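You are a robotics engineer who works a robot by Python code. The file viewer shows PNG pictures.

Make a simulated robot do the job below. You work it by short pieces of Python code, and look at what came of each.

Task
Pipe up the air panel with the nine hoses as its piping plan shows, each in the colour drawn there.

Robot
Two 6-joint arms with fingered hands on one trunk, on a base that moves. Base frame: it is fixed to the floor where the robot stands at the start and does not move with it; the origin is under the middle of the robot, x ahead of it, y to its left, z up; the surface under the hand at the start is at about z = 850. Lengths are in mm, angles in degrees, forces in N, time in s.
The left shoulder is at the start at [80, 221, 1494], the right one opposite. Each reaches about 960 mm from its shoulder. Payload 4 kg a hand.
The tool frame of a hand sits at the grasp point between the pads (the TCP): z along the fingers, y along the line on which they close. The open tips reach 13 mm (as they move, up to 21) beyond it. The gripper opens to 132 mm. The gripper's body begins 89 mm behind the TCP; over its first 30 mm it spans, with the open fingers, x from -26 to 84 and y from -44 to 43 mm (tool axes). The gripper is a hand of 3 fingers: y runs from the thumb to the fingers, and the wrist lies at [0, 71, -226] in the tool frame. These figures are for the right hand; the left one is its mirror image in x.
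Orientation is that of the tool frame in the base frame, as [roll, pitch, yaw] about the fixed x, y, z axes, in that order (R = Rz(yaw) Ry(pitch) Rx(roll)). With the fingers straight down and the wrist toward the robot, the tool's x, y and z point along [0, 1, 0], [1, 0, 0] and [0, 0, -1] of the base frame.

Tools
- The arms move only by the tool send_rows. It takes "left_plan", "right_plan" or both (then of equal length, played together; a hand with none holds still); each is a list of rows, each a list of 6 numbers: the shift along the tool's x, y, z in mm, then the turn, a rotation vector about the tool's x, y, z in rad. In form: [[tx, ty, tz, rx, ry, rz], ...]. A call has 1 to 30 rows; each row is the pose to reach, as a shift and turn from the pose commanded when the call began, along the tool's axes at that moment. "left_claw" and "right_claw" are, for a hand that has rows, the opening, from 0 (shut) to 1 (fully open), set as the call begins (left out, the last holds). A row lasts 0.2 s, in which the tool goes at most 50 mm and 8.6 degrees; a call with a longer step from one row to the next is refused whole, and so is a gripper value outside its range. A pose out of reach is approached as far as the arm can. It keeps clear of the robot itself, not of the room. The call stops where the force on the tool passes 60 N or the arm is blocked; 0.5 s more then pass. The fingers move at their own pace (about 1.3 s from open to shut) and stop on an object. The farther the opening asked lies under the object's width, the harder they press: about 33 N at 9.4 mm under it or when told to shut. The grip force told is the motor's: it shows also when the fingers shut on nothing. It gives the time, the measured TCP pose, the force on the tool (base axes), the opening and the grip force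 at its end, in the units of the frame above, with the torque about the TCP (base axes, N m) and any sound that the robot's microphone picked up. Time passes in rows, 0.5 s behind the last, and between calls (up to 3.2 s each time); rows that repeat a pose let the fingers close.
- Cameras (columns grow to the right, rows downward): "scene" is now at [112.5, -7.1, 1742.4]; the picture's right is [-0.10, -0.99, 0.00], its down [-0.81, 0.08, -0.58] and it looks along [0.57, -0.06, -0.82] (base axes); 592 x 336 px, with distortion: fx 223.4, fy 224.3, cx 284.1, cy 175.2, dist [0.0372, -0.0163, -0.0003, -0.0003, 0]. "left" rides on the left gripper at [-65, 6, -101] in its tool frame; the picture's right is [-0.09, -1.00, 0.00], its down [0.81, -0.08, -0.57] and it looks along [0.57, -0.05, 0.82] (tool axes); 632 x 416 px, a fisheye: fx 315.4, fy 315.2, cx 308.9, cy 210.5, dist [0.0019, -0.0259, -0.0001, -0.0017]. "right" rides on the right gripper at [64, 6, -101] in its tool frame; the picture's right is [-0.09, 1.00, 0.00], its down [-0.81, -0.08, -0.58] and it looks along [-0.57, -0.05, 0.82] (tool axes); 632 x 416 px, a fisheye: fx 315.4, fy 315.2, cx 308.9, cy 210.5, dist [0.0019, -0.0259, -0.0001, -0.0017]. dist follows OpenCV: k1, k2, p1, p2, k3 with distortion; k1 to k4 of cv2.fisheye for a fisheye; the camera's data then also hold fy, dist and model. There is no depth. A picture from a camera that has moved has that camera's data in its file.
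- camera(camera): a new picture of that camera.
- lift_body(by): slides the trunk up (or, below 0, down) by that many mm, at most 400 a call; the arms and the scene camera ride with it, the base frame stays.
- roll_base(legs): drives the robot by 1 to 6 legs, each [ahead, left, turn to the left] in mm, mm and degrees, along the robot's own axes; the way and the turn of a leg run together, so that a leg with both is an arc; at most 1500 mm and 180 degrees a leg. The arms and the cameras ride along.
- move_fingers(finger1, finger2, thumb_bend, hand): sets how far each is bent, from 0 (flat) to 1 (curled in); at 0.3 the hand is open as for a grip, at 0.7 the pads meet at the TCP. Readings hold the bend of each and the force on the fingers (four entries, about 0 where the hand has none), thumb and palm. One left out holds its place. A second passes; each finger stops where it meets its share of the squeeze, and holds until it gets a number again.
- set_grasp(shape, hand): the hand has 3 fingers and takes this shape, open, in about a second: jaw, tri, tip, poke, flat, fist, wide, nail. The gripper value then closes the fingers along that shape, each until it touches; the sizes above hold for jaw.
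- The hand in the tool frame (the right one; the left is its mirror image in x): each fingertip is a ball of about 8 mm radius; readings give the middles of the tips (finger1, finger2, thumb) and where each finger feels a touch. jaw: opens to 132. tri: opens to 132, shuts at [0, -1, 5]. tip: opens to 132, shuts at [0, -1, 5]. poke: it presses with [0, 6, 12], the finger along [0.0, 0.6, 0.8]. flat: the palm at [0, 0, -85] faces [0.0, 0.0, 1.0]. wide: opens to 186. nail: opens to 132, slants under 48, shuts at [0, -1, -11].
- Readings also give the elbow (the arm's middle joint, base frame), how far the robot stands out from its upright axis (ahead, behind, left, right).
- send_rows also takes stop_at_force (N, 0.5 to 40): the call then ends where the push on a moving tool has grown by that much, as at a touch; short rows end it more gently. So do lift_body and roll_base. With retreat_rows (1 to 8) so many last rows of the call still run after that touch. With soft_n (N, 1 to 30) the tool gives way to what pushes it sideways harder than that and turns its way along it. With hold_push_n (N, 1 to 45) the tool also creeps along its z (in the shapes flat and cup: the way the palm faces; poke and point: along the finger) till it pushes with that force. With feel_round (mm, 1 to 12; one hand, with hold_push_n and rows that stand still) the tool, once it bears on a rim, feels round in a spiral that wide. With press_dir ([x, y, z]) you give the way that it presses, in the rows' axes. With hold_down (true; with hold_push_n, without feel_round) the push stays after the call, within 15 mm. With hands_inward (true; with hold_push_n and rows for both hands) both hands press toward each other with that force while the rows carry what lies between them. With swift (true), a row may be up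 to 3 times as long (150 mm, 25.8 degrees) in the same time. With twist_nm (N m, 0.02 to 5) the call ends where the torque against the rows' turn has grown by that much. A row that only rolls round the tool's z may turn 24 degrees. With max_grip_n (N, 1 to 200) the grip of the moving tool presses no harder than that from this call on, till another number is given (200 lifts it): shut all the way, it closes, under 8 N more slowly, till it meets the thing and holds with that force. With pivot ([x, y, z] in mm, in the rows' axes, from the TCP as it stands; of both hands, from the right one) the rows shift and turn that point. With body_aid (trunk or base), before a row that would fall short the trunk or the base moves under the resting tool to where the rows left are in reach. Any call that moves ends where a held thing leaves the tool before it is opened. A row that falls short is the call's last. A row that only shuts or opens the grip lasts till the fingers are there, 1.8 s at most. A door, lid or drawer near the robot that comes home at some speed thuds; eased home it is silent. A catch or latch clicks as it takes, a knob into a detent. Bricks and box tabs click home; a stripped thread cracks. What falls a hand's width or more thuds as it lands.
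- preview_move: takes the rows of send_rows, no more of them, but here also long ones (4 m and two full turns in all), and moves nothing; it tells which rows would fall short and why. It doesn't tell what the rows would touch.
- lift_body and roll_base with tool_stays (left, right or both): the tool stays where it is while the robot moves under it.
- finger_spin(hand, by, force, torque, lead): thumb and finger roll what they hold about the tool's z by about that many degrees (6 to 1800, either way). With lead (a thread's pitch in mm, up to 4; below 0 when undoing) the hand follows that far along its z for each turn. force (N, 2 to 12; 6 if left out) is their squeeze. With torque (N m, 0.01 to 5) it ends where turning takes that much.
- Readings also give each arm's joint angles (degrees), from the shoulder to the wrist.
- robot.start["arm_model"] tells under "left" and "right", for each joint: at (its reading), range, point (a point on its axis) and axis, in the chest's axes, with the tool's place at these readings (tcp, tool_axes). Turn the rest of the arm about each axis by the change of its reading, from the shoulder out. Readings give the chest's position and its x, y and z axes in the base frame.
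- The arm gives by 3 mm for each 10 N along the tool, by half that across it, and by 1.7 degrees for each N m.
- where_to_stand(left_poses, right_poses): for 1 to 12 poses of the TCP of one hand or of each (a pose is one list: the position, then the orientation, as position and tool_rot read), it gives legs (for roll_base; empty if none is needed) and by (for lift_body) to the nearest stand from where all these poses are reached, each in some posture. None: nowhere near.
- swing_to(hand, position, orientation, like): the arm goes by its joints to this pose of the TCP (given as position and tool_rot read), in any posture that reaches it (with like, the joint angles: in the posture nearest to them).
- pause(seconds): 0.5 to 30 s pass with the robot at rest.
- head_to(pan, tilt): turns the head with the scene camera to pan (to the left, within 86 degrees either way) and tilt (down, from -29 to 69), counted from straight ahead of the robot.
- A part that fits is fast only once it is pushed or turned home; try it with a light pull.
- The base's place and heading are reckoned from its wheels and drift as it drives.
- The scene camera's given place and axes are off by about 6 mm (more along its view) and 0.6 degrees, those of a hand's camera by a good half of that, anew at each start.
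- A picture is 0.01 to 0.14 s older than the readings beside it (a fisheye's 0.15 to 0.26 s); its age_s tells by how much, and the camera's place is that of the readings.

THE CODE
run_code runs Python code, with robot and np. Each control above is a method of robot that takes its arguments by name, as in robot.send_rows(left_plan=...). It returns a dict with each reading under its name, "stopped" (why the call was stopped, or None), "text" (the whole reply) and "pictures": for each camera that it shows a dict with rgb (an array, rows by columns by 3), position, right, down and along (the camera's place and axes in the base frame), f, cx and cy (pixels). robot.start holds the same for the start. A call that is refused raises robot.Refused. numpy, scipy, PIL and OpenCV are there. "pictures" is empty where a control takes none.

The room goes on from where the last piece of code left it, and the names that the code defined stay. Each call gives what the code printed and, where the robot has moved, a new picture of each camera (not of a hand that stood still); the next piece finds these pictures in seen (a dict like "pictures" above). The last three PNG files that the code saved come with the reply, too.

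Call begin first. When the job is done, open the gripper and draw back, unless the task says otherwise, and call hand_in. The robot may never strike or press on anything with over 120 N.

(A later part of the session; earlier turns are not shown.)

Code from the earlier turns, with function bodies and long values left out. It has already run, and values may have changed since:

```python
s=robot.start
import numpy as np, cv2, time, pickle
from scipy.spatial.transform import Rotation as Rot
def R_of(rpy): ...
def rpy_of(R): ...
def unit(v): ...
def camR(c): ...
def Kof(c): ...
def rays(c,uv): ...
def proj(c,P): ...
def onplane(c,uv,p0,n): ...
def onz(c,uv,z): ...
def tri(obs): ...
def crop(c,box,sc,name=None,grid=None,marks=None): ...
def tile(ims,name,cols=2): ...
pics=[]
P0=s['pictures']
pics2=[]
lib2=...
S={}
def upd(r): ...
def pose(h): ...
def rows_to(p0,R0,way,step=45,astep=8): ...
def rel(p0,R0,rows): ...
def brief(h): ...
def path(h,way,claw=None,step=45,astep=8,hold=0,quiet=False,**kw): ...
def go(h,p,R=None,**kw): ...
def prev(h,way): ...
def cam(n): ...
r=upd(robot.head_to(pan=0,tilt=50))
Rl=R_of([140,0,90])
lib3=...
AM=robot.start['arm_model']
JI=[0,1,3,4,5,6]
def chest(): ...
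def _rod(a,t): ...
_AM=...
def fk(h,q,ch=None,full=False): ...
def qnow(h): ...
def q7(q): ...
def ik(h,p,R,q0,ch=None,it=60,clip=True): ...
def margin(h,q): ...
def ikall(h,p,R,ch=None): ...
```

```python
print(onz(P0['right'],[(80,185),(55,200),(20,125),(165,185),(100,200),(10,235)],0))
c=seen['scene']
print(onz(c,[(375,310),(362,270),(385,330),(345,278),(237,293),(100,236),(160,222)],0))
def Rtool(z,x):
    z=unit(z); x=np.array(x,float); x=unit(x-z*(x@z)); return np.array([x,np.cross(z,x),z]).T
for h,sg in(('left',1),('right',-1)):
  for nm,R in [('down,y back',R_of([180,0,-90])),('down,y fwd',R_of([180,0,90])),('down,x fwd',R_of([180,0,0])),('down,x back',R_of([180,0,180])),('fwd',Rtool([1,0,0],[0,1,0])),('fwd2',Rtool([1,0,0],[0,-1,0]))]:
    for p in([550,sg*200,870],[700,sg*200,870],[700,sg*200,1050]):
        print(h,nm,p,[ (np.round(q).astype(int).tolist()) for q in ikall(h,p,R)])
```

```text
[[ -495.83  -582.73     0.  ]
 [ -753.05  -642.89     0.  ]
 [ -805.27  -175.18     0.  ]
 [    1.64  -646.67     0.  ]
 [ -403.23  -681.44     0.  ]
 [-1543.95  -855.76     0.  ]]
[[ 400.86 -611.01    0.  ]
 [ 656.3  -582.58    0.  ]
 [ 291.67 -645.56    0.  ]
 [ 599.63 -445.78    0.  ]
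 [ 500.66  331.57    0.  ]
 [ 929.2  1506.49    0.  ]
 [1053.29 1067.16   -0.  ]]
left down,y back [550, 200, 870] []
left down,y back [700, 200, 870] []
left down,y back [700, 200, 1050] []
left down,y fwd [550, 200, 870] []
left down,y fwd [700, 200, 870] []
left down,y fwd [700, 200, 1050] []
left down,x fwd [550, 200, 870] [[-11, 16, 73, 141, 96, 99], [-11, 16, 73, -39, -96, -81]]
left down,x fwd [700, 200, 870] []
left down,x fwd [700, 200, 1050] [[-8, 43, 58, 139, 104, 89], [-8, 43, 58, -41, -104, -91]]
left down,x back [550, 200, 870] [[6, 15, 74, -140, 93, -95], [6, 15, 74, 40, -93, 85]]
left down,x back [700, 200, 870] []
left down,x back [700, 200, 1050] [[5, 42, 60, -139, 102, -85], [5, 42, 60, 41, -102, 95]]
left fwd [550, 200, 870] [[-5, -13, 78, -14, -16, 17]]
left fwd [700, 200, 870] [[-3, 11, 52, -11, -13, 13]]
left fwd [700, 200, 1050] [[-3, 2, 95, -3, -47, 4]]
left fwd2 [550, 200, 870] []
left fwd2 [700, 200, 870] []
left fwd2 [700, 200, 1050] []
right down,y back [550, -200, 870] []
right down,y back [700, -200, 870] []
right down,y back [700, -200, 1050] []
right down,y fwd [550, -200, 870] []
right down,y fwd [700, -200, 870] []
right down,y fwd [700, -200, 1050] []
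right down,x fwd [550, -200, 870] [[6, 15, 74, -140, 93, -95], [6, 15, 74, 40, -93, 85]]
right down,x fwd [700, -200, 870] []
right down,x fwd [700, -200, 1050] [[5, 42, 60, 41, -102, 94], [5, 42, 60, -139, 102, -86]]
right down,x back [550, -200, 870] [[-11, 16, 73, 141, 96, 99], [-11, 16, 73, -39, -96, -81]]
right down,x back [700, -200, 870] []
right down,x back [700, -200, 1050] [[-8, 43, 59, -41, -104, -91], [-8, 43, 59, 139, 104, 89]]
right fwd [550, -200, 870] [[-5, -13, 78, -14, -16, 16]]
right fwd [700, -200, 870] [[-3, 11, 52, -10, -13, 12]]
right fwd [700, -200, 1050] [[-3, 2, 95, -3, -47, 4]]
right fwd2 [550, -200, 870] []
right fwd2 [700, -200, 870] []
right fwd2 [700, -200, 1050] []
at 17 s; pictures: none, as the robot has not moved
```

```python
def chk(h,way,ch=None,q0=None,start=None,verbose=True):
    p0,R0=pose(h) if start is None else start
    q=qnow(h) if q0 is None else q0
    off=p0-fk(h,q,ch)[0] if start is None else 0
    worst=1e9; emax=0; dmax=0
    for p,R in rows_to(p0,R0,way,25,5):
        qn,e=ik(h,p-off,R,q,ch); dmax=max(dmax,np.abs(qn-q).max()); q=qn
        worst=min(worst,margin(h,q)); emax=max(emax,e)
    if verbose: print(h,'margin',round(worst,1),'err',round(emax,1),'dq',round(dmax,1),'q',np.round(q))
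    return worst,emax,q
Rf=Rtool([1,0,-0.35],[0,1,0])
wl=[([740,230,1020],Rtool([1,0,-0.7],[0,1,0])),([640,420,1100],Rf)]
wr=[([720,-150,1020],Rtool([1,0,-1.2],[0,1,0])),([740,-170,1030],Rtool([1,0,-0.7],[0,1,0])),([640,-380,1100],Rf)]
chk('left',wl);chk('right',wr)
print(prev('left',wl)); print(prev('right',wr))
```

```text
left margin 8.1 err 0.0 dq 5.1 q [ 29.   9. 107.  14. -88. -26.]
right margin 0.0 err 39.3 dq 18.7 q [ 23.   6. 111.  12. -88. -21.]
every row is in reach
left fingertips at the last pose, as now bent (base frame): [[667.0, 408.0, 1169.0], [667.0, 432.0, 1169.0], [617.0, 421.0, 1029.0]]
right hand would fall short: row 1, 2, 3 (row 1: joint 5 at its end (1 is at the shoulder); short by 59.0 mm and 40.0 degrees; another posture of the arm reaches the last pose; with body_aid the robot looks for a place from which the rows are in reach)
right fingertips at the last pose, as now bent (base frame): [[664.0, -368.0, 1171.0], [664.0, -392.0, 1171.0], [614.0, -380.0, 1031.0]]
at 17 s; pictures: scene
```

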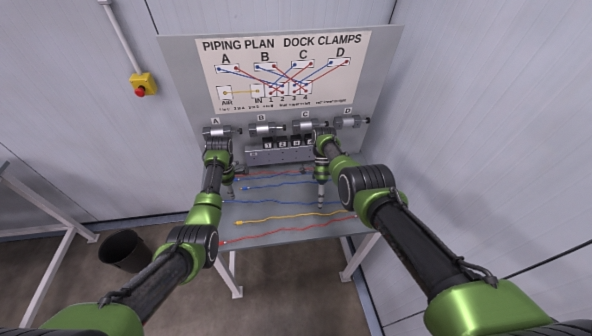

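```python
lib4 = r'''
def jway(h,qs,q0=None):
    q=qnow(h) if q0 is None else q0
    p0,R0=pose(h); pf,Rf_=fk(h,qnow(h)); off=p0-pf
    way=[]
    for qn in qs:
        qn=np.array(qn,float)
        L=0;A=0; pa,Ra=fk(h,q)
        for i in range(1,21):
            pb,Rb=fk(h,q+(qn-q)*i/20); L=max(L,np.linalg.norm(pb-pa)); A=max(A,np.degrees(Rot.from_matrix(Ra.T@Rb).magnitude())); pa,Ra=pb,Rb
        n=int(max(1,np.ceil(L*20/40),np.ceil(A*20/7),np.ceil(np.abs(qn-q).max()/7)))
        for i in range(1,n+1):
            p,R=fk(h,q+(qn-q)*i/n); way.append((p+off,R))
        q=qn
    return way
'''
open('lib4.py','w').write(lib4); exec(lib4)
ql=ikall('left',[640,420,1100],Rf); qr=ikall('right',[640,-360,1100],Rf); print(ql,qr)
wl=jway('left',[ql[0]]); wr=jway('right',[qr[0]])
print(np.array([w[0] for w in wl])); print(np.array([w[0] for w in wr]))
```

```text
[array([ 28.2 ,   8.8 , 106.7 ,  13.98, -87.94, -25.27])] [array([ 20.72,   5.3 , 111.12,  10.42, -87.41, -18.49])]
[[ 729.19  247.56  991.47]
 [ 726.85  275.12  998.29]
 [ 721.18  302.31 1008.15]
 [ 712.14  328.73 1020.92]
 [ 699.73  353.97 1036.44]
 [ 684.05  377.6  1054.54]
 [ 665.27  399.2  1075.05]
 [ 643.61  418.38 1097.77]]
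[[ 688.54 -155.29  973.46]
 [ 702.32 -171.04  965.25]
 [ 713.53 -187.74  960.04]
 [ 722.03 -205.17  957.86]
 [ 727.67 -223.08  958.72]
 [ 730.36 -241.22  962.64]
 [ 730.   -259.31  969.59]
 [ 726.57 -277.08  979.53]
 [ 720.05 -294.24  992.39]
 [ 710.48 -310.52 1008.11]
 [ 697.91 -325.63 1026.59]
 [ 682.44 -339.31 1047.72]
 [ 664.22 -351.3  1071.38]
 [ 643.39 -361.36 1097.43]]
at 17 s; pictures: none, as the robot has not moved
```

```python
path('left',wl); path('right',wr)
c=cam('scene'); crop(c,(150,20,430,270),5,'a.png',grid=20)
```

```text
left p=[ 641.3  417.7 1102.2] rot=[109.3  -0.3  89.9] F=[ 0.6 -0.8  0.3] w=131.8 g=0.1 q=[ 28   8   0 108  14 -88 -25] stop=None
right p=[ 637.8 -361.7 1100.6] rot=[109.2   0.   89.9] F=[ 0.1 -1.  -0.2] w=132.0 g=0.1 q=[ 21   5   0 112  11 -88 -19] stop=None
at 24 s; pictures: scene, right, left, a.png
```

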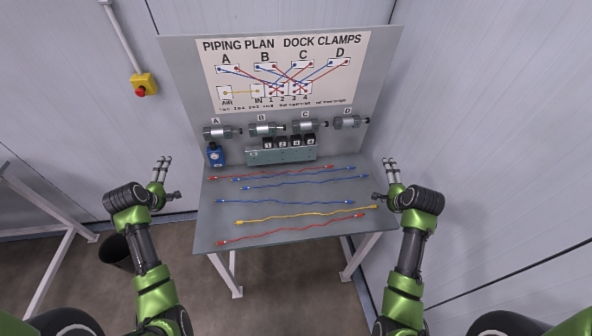

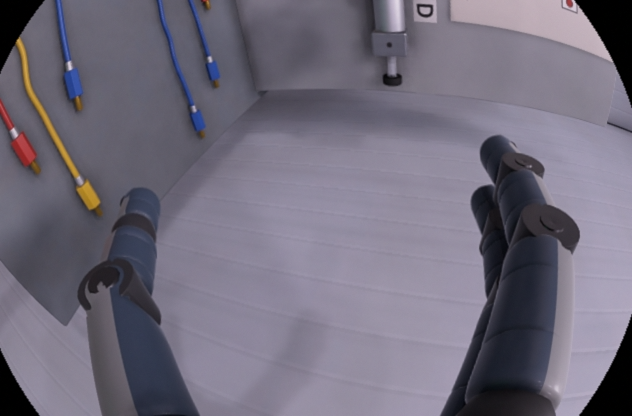

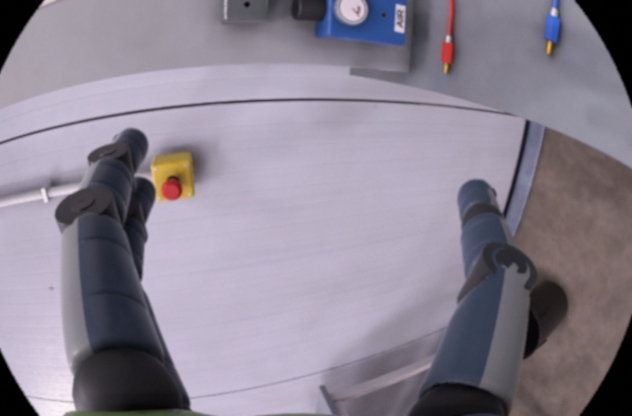

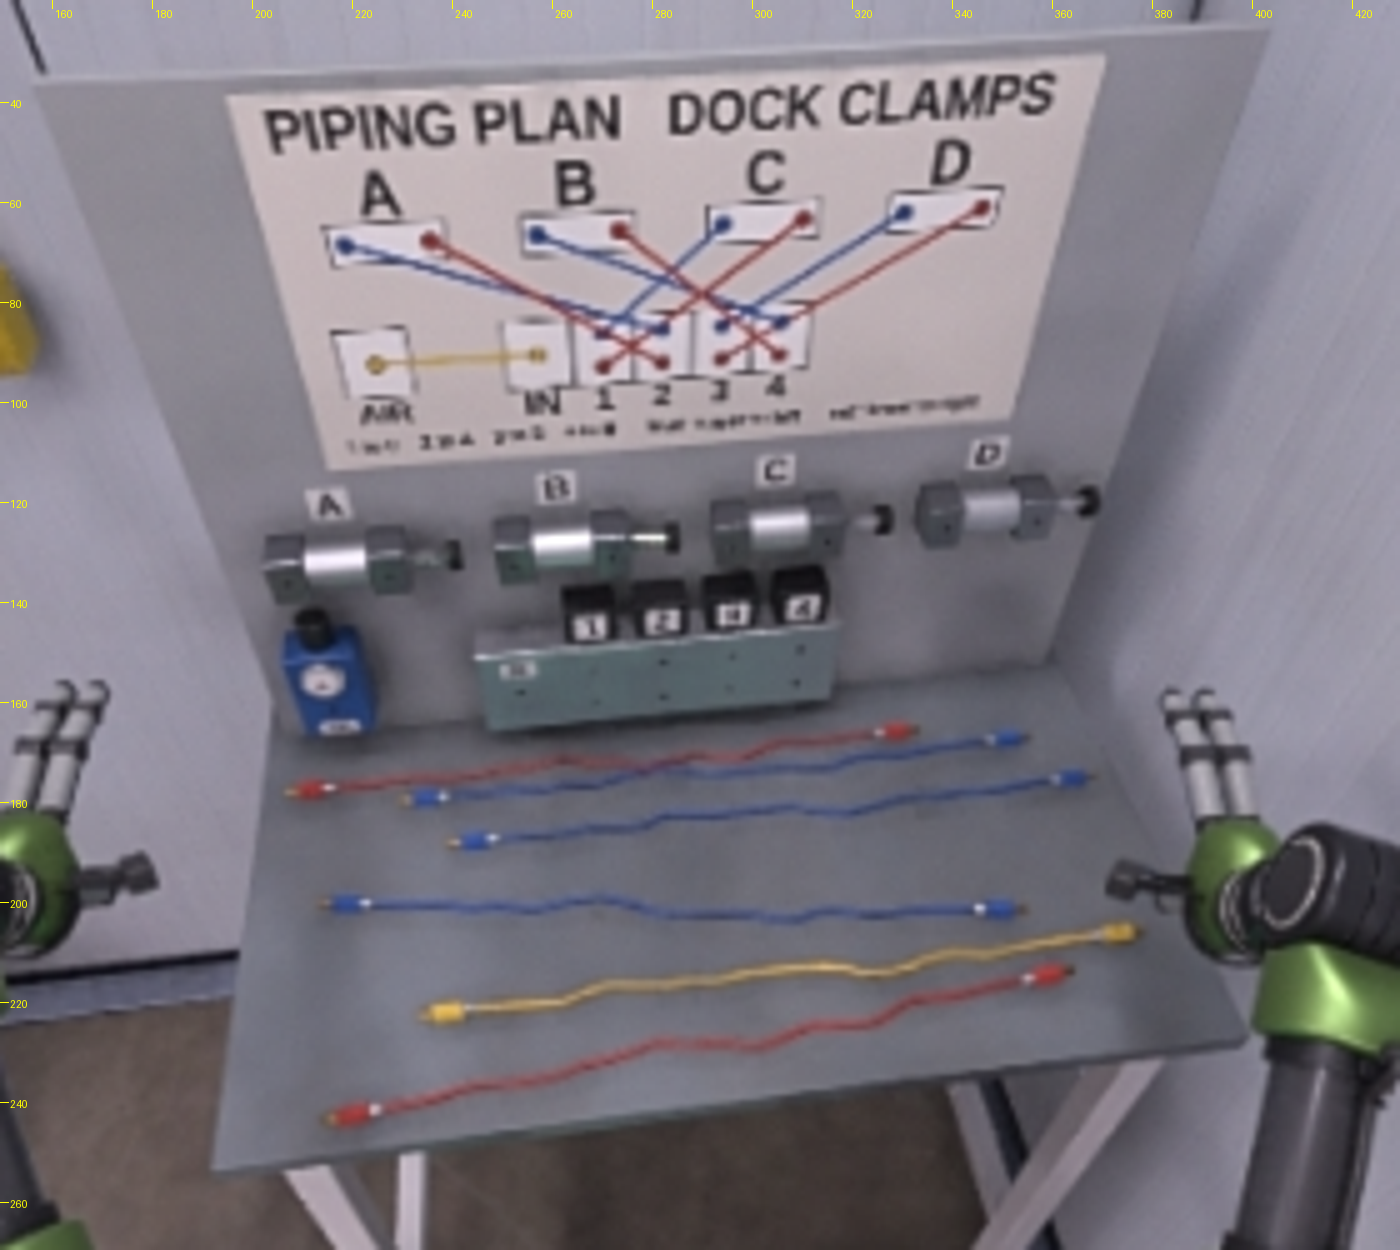

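```python
pics3=[]
for pan,tilt in [(86,35),(-86,30),(-86,60),(86,60)]:
    upd(robot.head_to(pan=pan,tilt=tilt)); pics3.append(cam('scene'))
tile([crop(p,(0,0,592,336),1.6) for p in pics3],'a.png')
```

```text
at 34 s; pictures: scene, a.png
```

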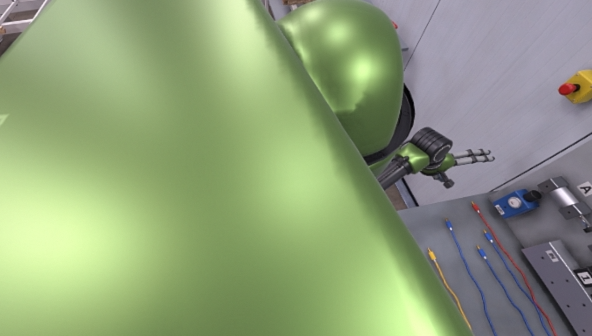

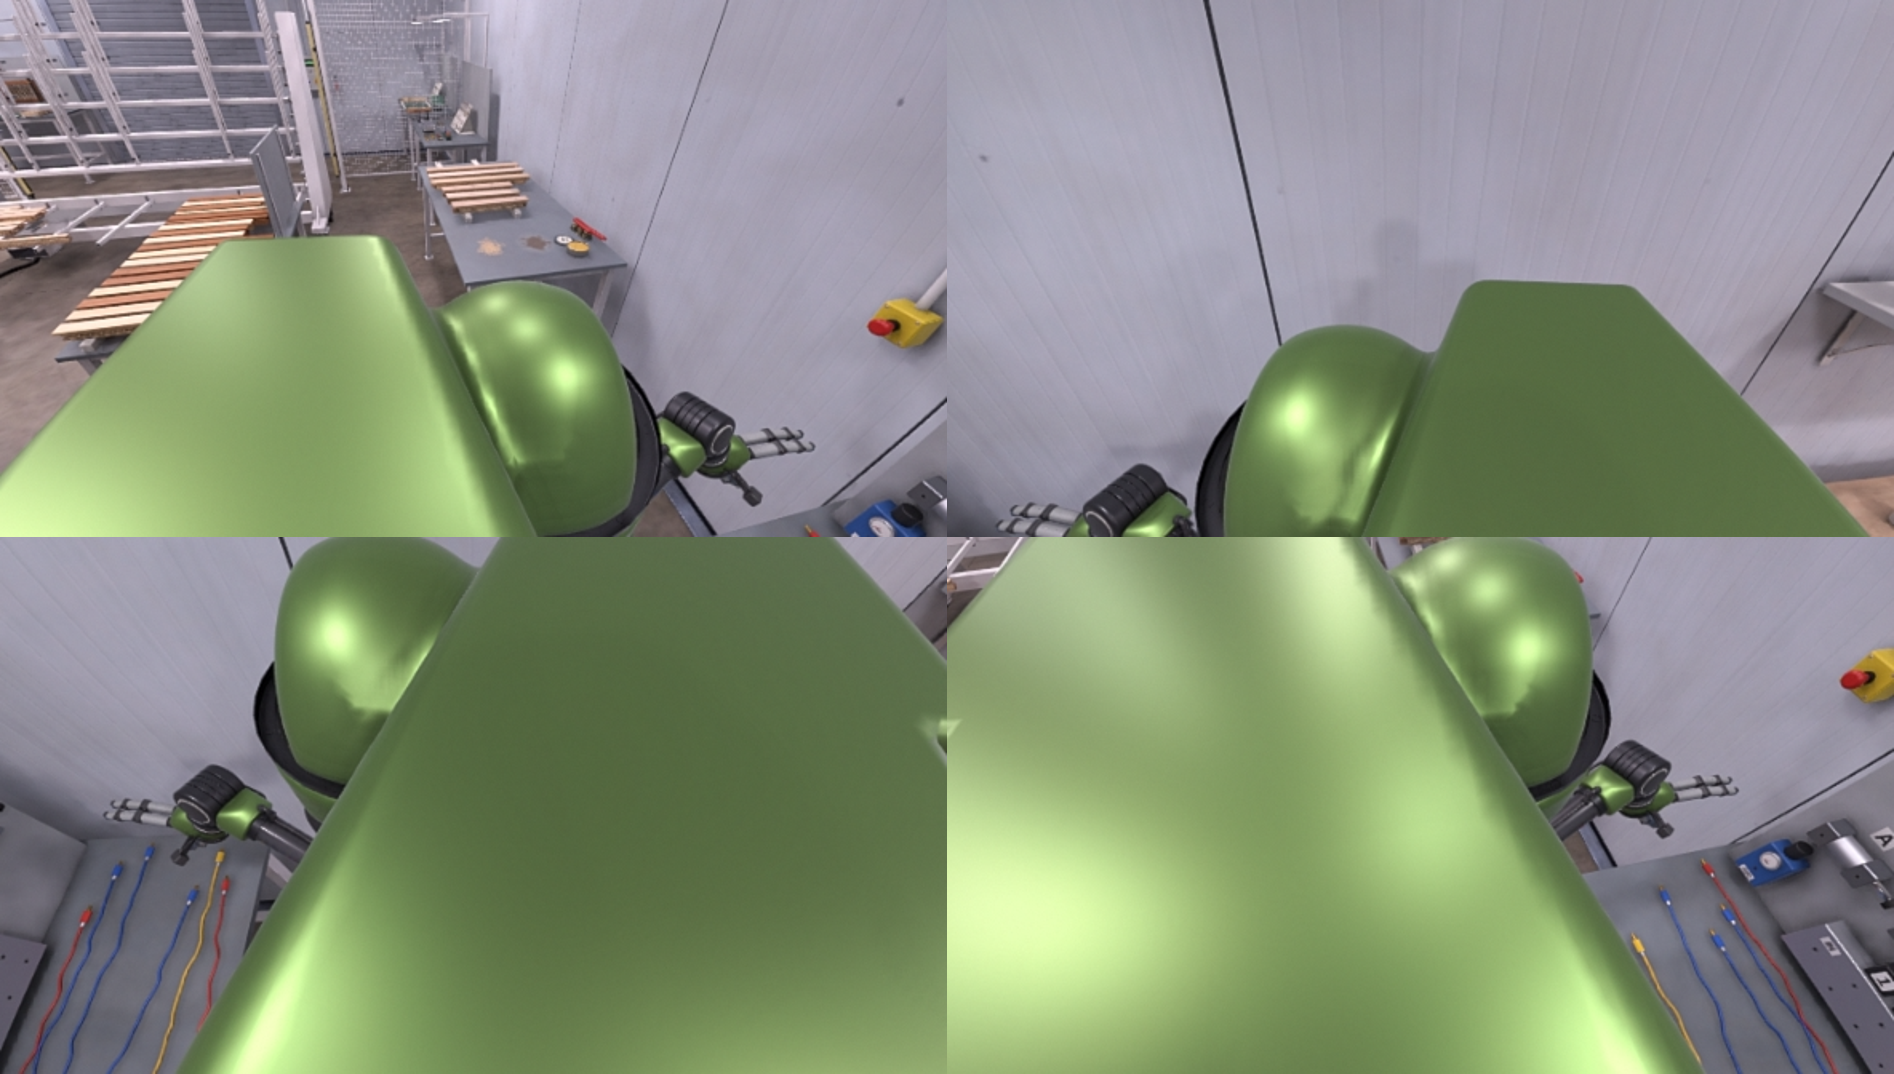

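```python
print(onz(pics2[0],[(2,325),(110,310),(293,264),(395,251)],850))
r=upd(robot.roll_base(legs=[[0,60,90]])); print(r['stopped'],S['robot x, y, heading'],S['stands out'])
pics4=[]
for pan,tilt in [(86,20),(50,30),(0,35)]:
    upd(robot.head_to(pan=pan,tilt=tilt)); pics4.append(cam('scene'))
tile([crop(p,(0,0,592,336),1.6) for p in pics4],'a.png')
```

```text
[[-1228.67  1035.59   850.  ]
 [ -771.94  1095.49   850.  ]
 [  189.87  1374.31   850.  ]
 [  939.2   1468.44   850.  ]]
None [-40.2, 35.4, 91.2] [680.0, 290.0, 470.0, 410.0]
at 42 s; pictures: scene, right, left, a.png
```

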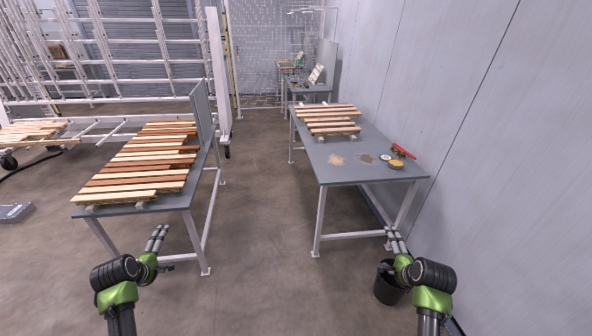

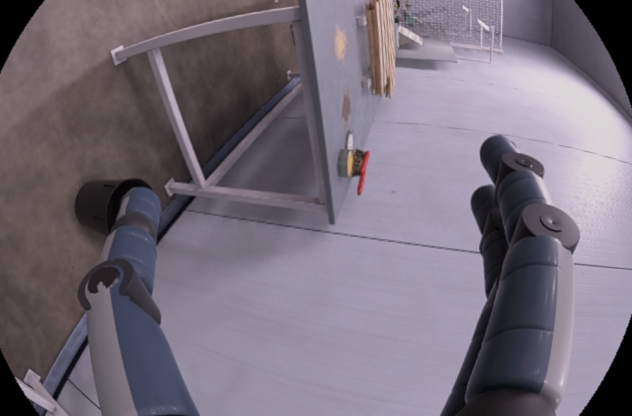

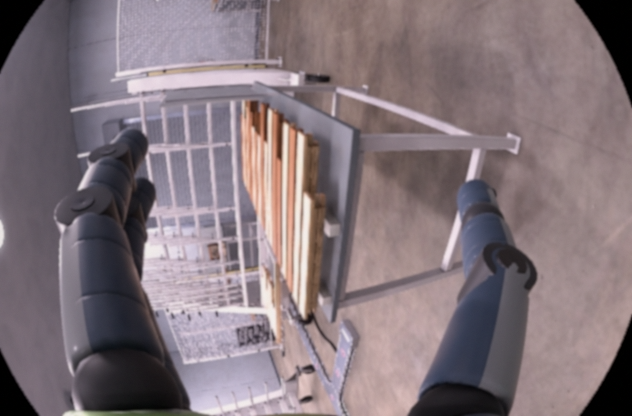

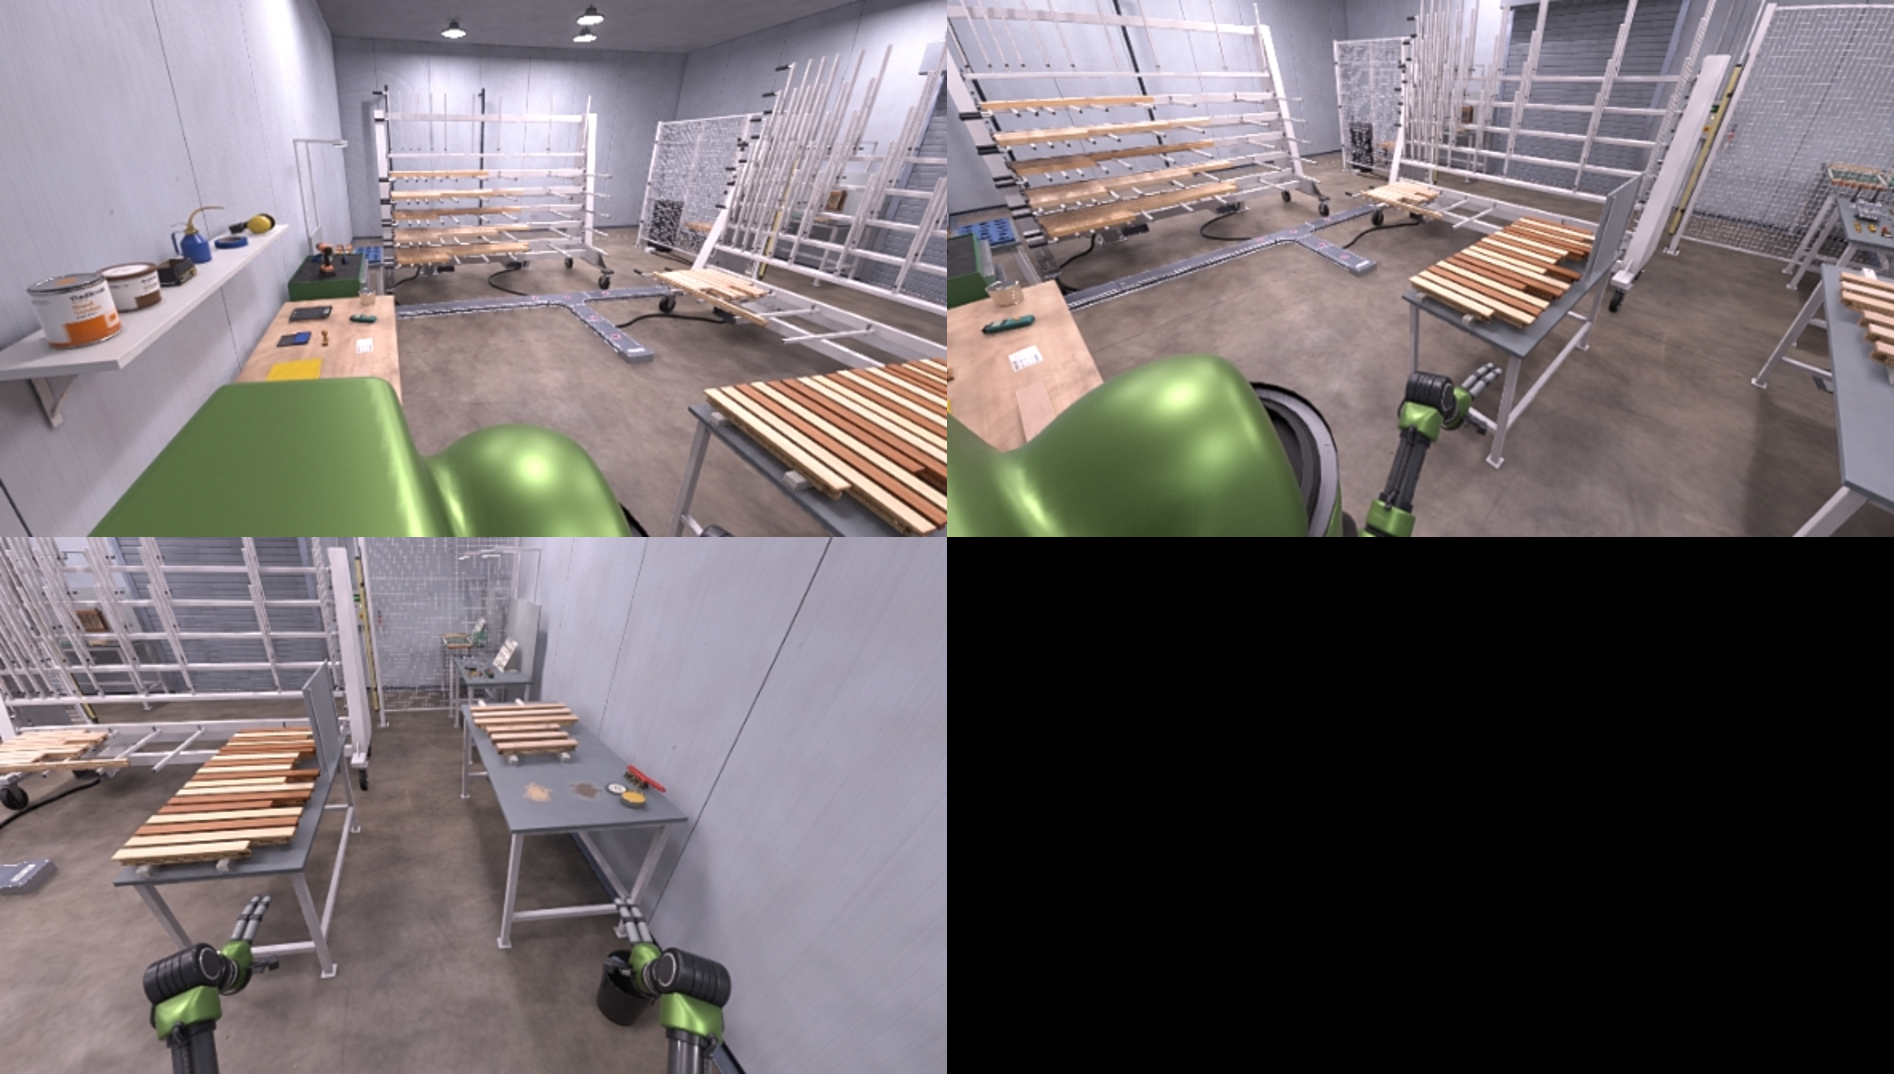

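```python
r=upd(robot.roll_base(legs=[[0,0,55]])); print(r['stopped'],S['robot x, y, heading'],S['stands out'])
pics5=[]
for pan,tilt in [(55,35),(20,45),(0,65),(60,15)]:
    upd(robot.head_to(pan=pan,tilt=tilt)); pics5.append(cam('scene'))
tile([crop(p,(0,0,592,336),1.6) for p in pics5],'a.png')
```

```text
None [-33.4, 36.3, 145.8] [680.0, 290.0, 468.0, 412.0]
at 51 s; pictures: scene, right, left, a.png
```

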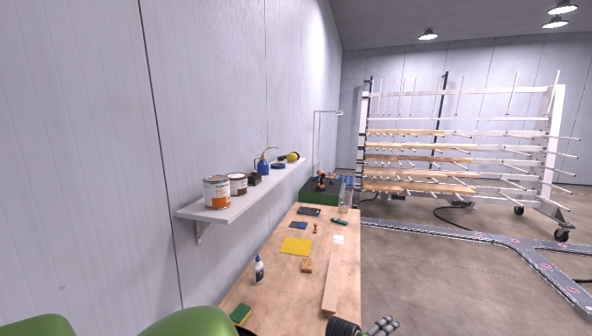

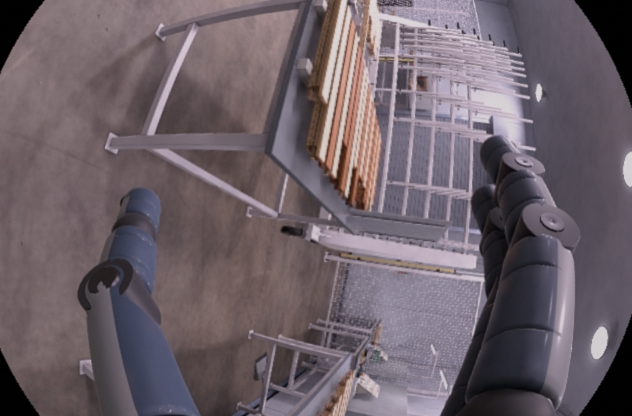

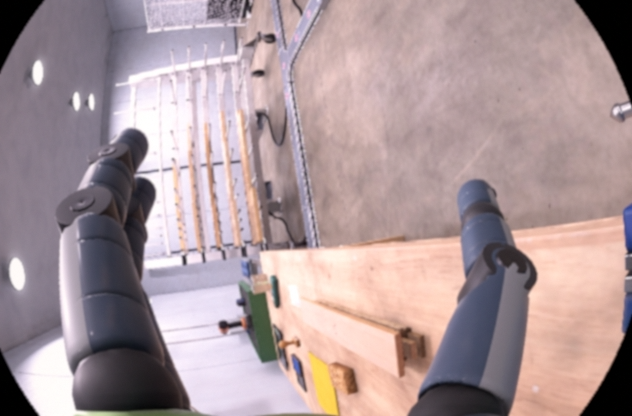

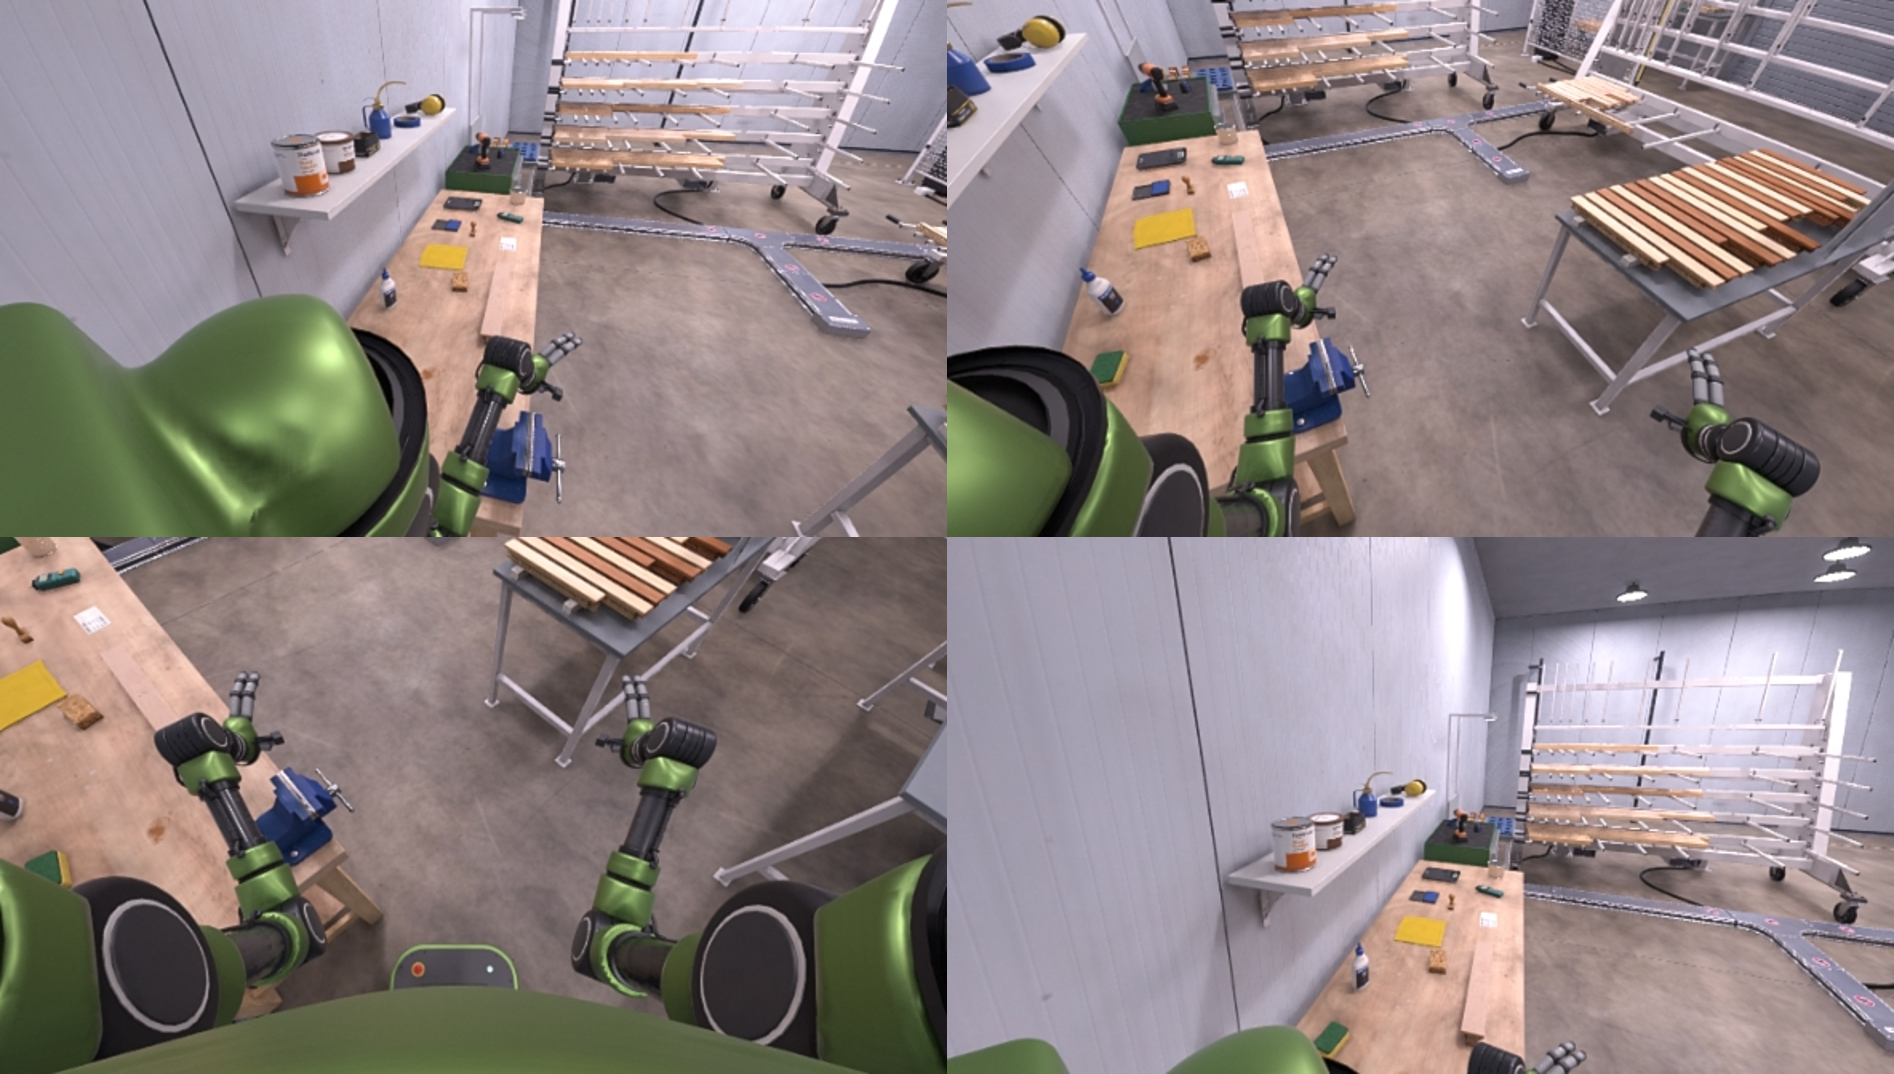

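```python
r=upd(robot.lift_body(by=80)); print(r['stopped'])
r=upd(robot.roll_base(legs=[[0,0,-138]])); print(r['stopped'],S['robot x, y, heading'],S['stands out'])
upd(robot.head_to(pan=0,tilt=55)); c=cam('scene')
crop(c,(100,0,500,336),3.5,'a.png')
```

```text
None
None [-36.7, 40.0, 8.3] [680.0, 290.0, 468.0, 411.0]
at 60 s; pictures: scene, right, left, a.png
```

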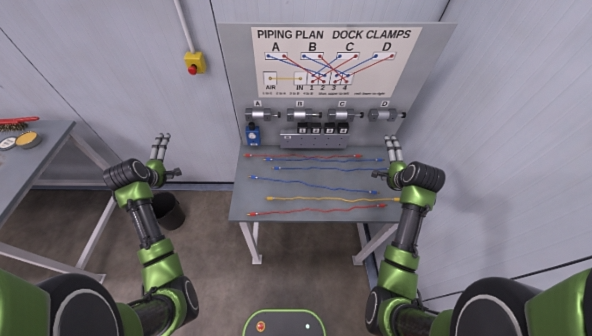

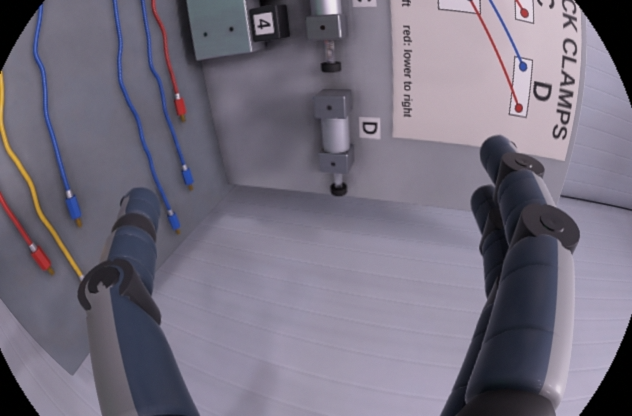

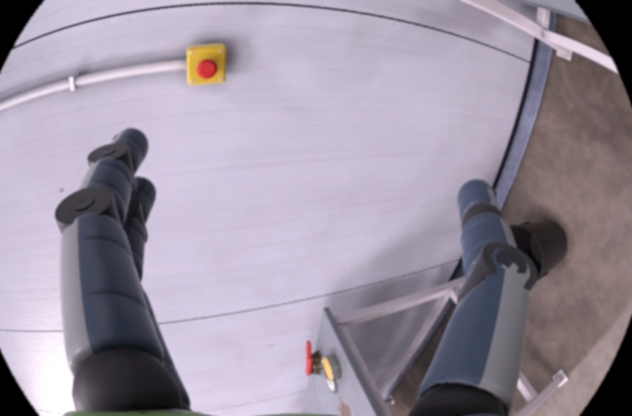

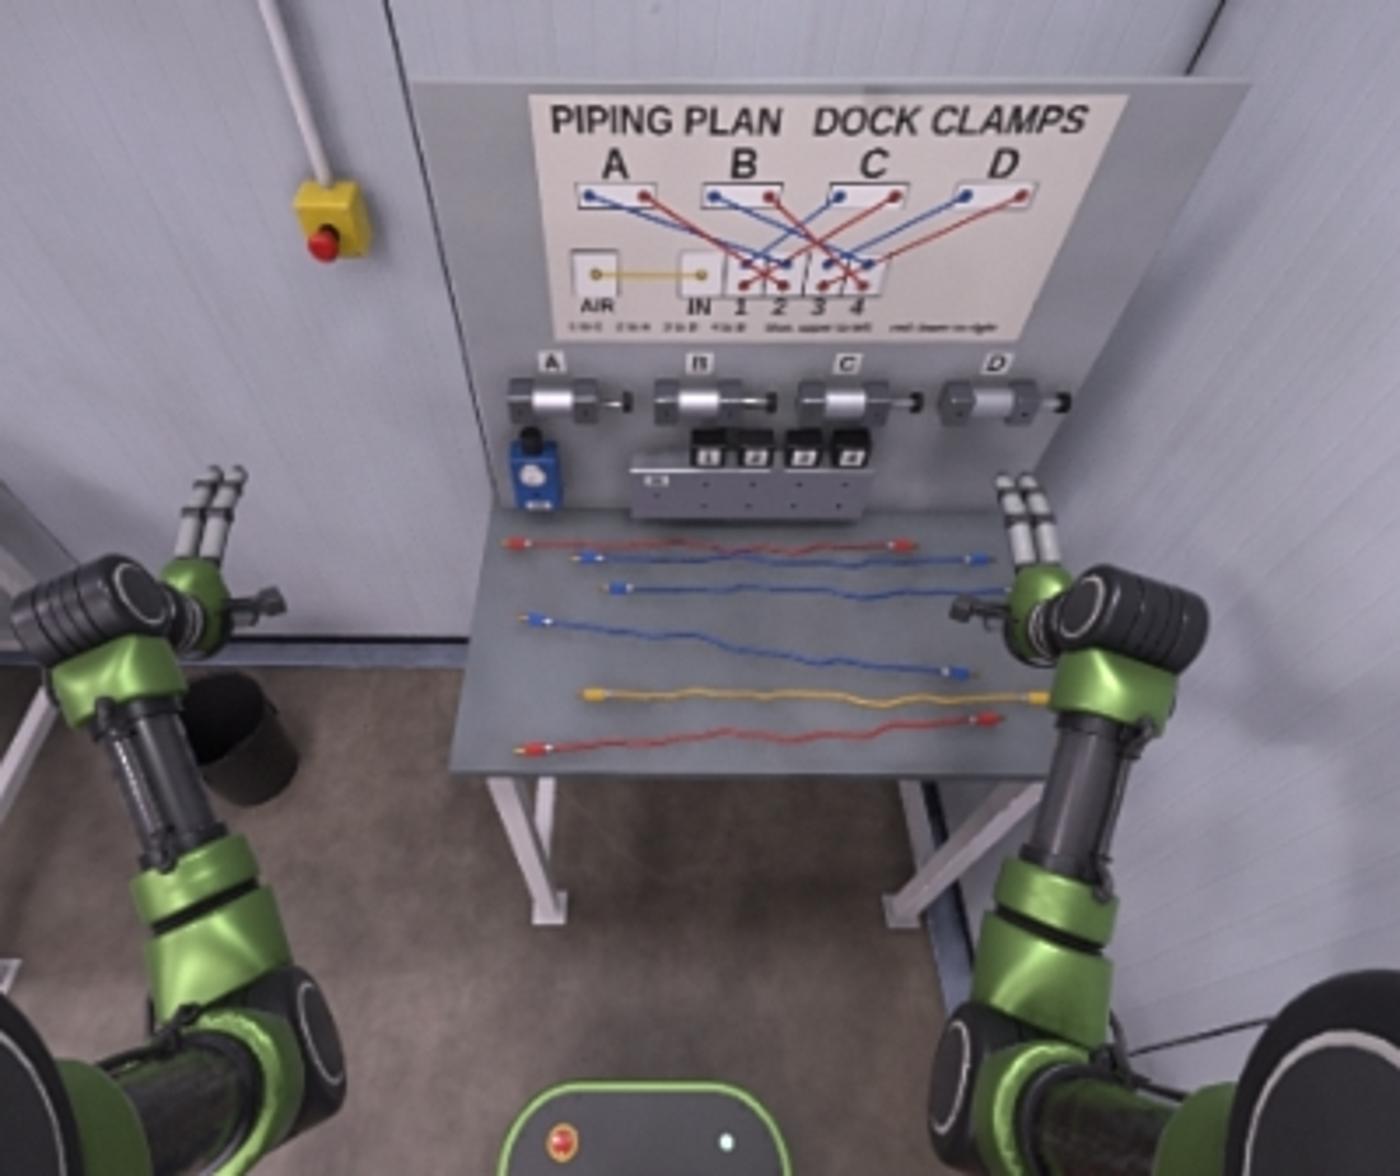

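```python
r=upd(robot.roll_base(legs=[[0,650,0],[200,0,0]])); print(r['stopped'],S['robot x, y, heading'],S['stands out'])
upd(robot.head_to(pan=-30,tilt=50)); c=cam('scene')
crop(c,(100,0,500,336),3.5,'a.png')
print(brief('left'),brief('right'),S['chest position'])
```

```text
None [67.9, 697.6, 6.7] [683.0, 290.0, 468.0, 411.0]
left p=[ 656.2 1186.2 1181.4] rot=[109.3  -0.3  96.7] F=[-1.1  0.3 -0.1] w=131.8 g=0.1 q=[ 28   9   0 107  14 -88 -25] stop=None right p=[ 745.1  410.7 1181.1] rot=[109.2   0.   96.7] F=[ 0.6  0.4 -0.3] w=132.0 g=0.1 q=[ 21   5   0 112  11 -88 -19] stop=None [72.8, 694.2, 1573.0]
at 67 s; pictures: scene, right, left, a.png
```

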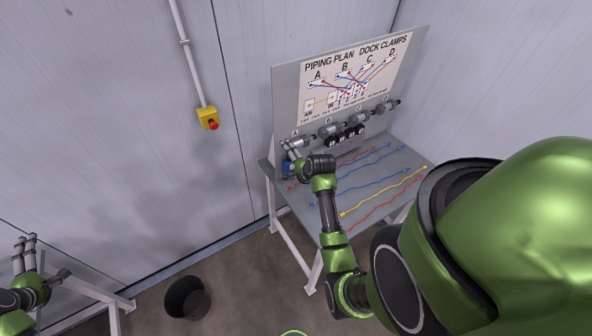

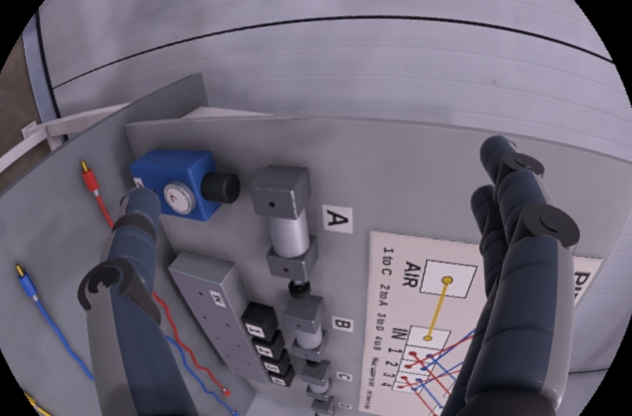

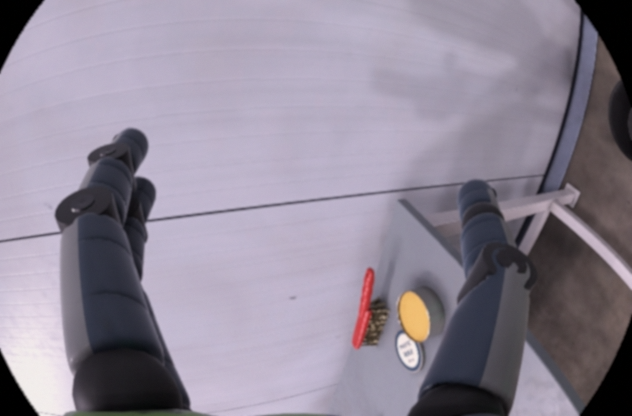

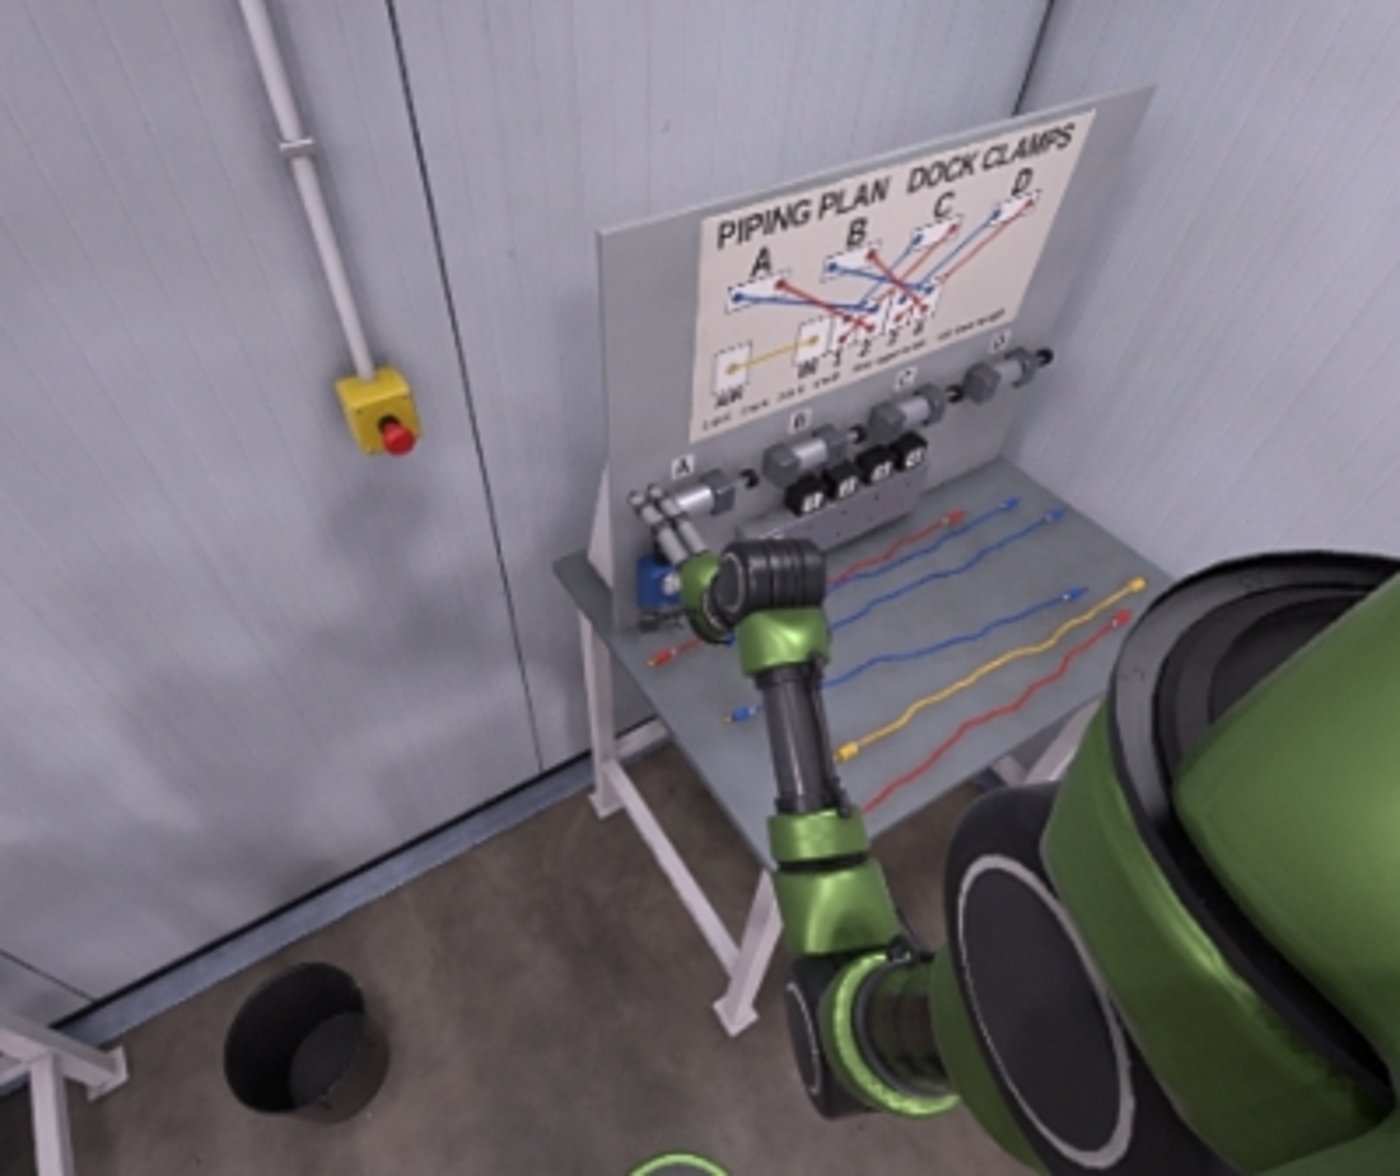

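```python
cS=seen['scene']; cR=seen['right']
def px(X,Y,x0=100,y0=0,sc=3.5): return (x0+X/sc-.5,y0+Y/sc-.5)
print('estop',tri([(cS,px(398,438)),(P0['scene'],(103,77))]))
print('panel top left',tri([(cS,px(598,235)),(P0['scene'],(115,12))]))
print('table back-left',onz(cS,[px(553,566)],850),onz(cR,[(200,74),(125,125),(207,106)],850))
print('wall',onz(cS,[px(540,790),px(100,1020)],0))
print('bin',onz(cS,[px(340,1065)],0))
```

```text
estop (array([1037.41,  637.61, 1215.13]), [0.29, 0.34])
panel top left (array([ 919.01,  401.98, 1473.13]), [0.62, 0.82])
table back-left [[1093.94  448.95  850.  ]] [[1101.63  446.33  850.  ]
 [ 917.39  402.95  850.  ]
 [1109.89  384.43  850.  ]]
wall [[1155.7   543.07    0.  ]
 [1017.67 1552.88    0.  ]]
bin [[ 732.52 1106.81    0.  ]]
at 67 s; pictures: none, as the robot has not moved
```

```python
CAMT={}
for h in('left','right'):
    p=np.array(s[h+'_position']); R=R_of(s[h+'_tool_rot']); c=P0[h]
    CAMT[h]=(R.T@(c['position']-p),R.T@camR(c)); print(CAMT[h])
def campose(h,cp,target,roll):
    a=unit(np.array(target,float)-cp); r=unit(np.cross(a,[0,0,1.])); d=np.cross(a,r)
    Rc=np.array([r,d,a]).T@Rot.from_euler('z',roll,degrees=True).as_matrix()
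    R=Rc@CAMT[h][1].T; return np.array(cp,float)-R@CAMT[h][0],R
ch=chest(); ch2=(ch[0]+np.array([140,110,0]),ch[1])
for roll in range(-180,180,30):
    p,R=campose('right',np.array([990,440,1600.]),[1040,50,850],roll)
    print(roll,p,R[:,2],[np.round(q).astype(int).tolist() for q in ikall('right',p,R,ch2)])
```

```text
(array([ -64.16,    6.94, -101.1 ]), array([[-0.09,  0.81,  0.57],
       [-1.  , -0.07, -0.05],
       [ 0.  , -0.58,  0.82]]))
(array([  65.89,    5.84, -101.21]), array([[-0.09, -0.81, -0.57],
       [ 1.  , -0.08, -0.06],
       [ 0.  , -0.58,  0.82]]))
-180 [ 997.19  388.07 1491.05] [-0.02  0.13 -0.99] []
-150 [ 999.28  387.6  1491.43] [ 0.28  0.1  -0.96] []
-120 [1000.79  386.26 1492.23] [ 0.51 -0.06 -0.86] []
-90 [1001.32  384.41 1493.23] [ 0.62 -0.3  -0.72] []
-60 [1000.73  382.54 1494.16] [ 0.57 -0.57 -0.59] [[22, 56, 90, 15, -107, 79]]
-30 [ 999.17  381.16 1494.77] [ 0.39 -0.78 -0.49] [[15, 52, 92, -7, -90, 100]]
0 [ 997.08  380.63 1494.91] [ 0.11 -0.88 -0.46] [[9, 54, 82, -33, -77, 129], [9, 54, 82, 147, 77, -51]]
30 [ 994.99  381.1  1494.53] [-0.18 -0.85 -0.49] [[7, 63, 61, 120, 77, -15], [7, 63, 61, -60, -77, 165]]
60 [ 993.48  382.44 1493.73] [-0.41 -0.69 -0.59] []
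90 [ 992.95  384.29 1492.73] [-0.52 -0.45 -0.72] []
120 [ 993.54  386.15 1491.8 ] [-0.48 -0.19 -0.86] []
150 [ 995.1   387.54 1491.18] [-0.29  0.03 -0.96] []
at 67 s; pictures: none, as the robot has not moved
```

```python
p,R=campose('right',np.array([1000,440,1690.]),[1040,100,850],-30)
qg=ikall('right',p,R,ch2); print(p,qg)
way=jway('right',[qg[0]]); print(np.array([w[0] for w in way]))
```

```text
[1007.35  391.34 1579.56] [array([ 14.83,  65.18,  84.35,  -3.97, -96.98, 104.33])]
[[ 766.03  395.57 1199.07]
 [ 785.28  380.8  1218.  ]
 [ 802.79  366.53 1237.8 ]
 [ 818.51  352.89 1258.36]
 [ 832.43  340.01 1279.58]
 [ 844.55  328.   1301.35]
 [ 854.88  317.   1323.58]
 [ 863.46  307.09 1346.16]
 [ 870.36  298.39 1369.  ]
 [ 875.63  290.97 1392.02]
 [ 879.36  284.91 1415.16]
 [ 881.65  280.27 1438.36]
 [ 882.6   277.08 1461.56]
 [ 882.31  275.39 1484.75]
 [ 880.91  275.19 1507.9 ]
 [ 878.49  276.48 1531.02]
 [ 875.18  279.25 1554.12]
 [ 871.06  283.44 1577.23]]
at 67 s; pictures: none, as the robot has not moved
```

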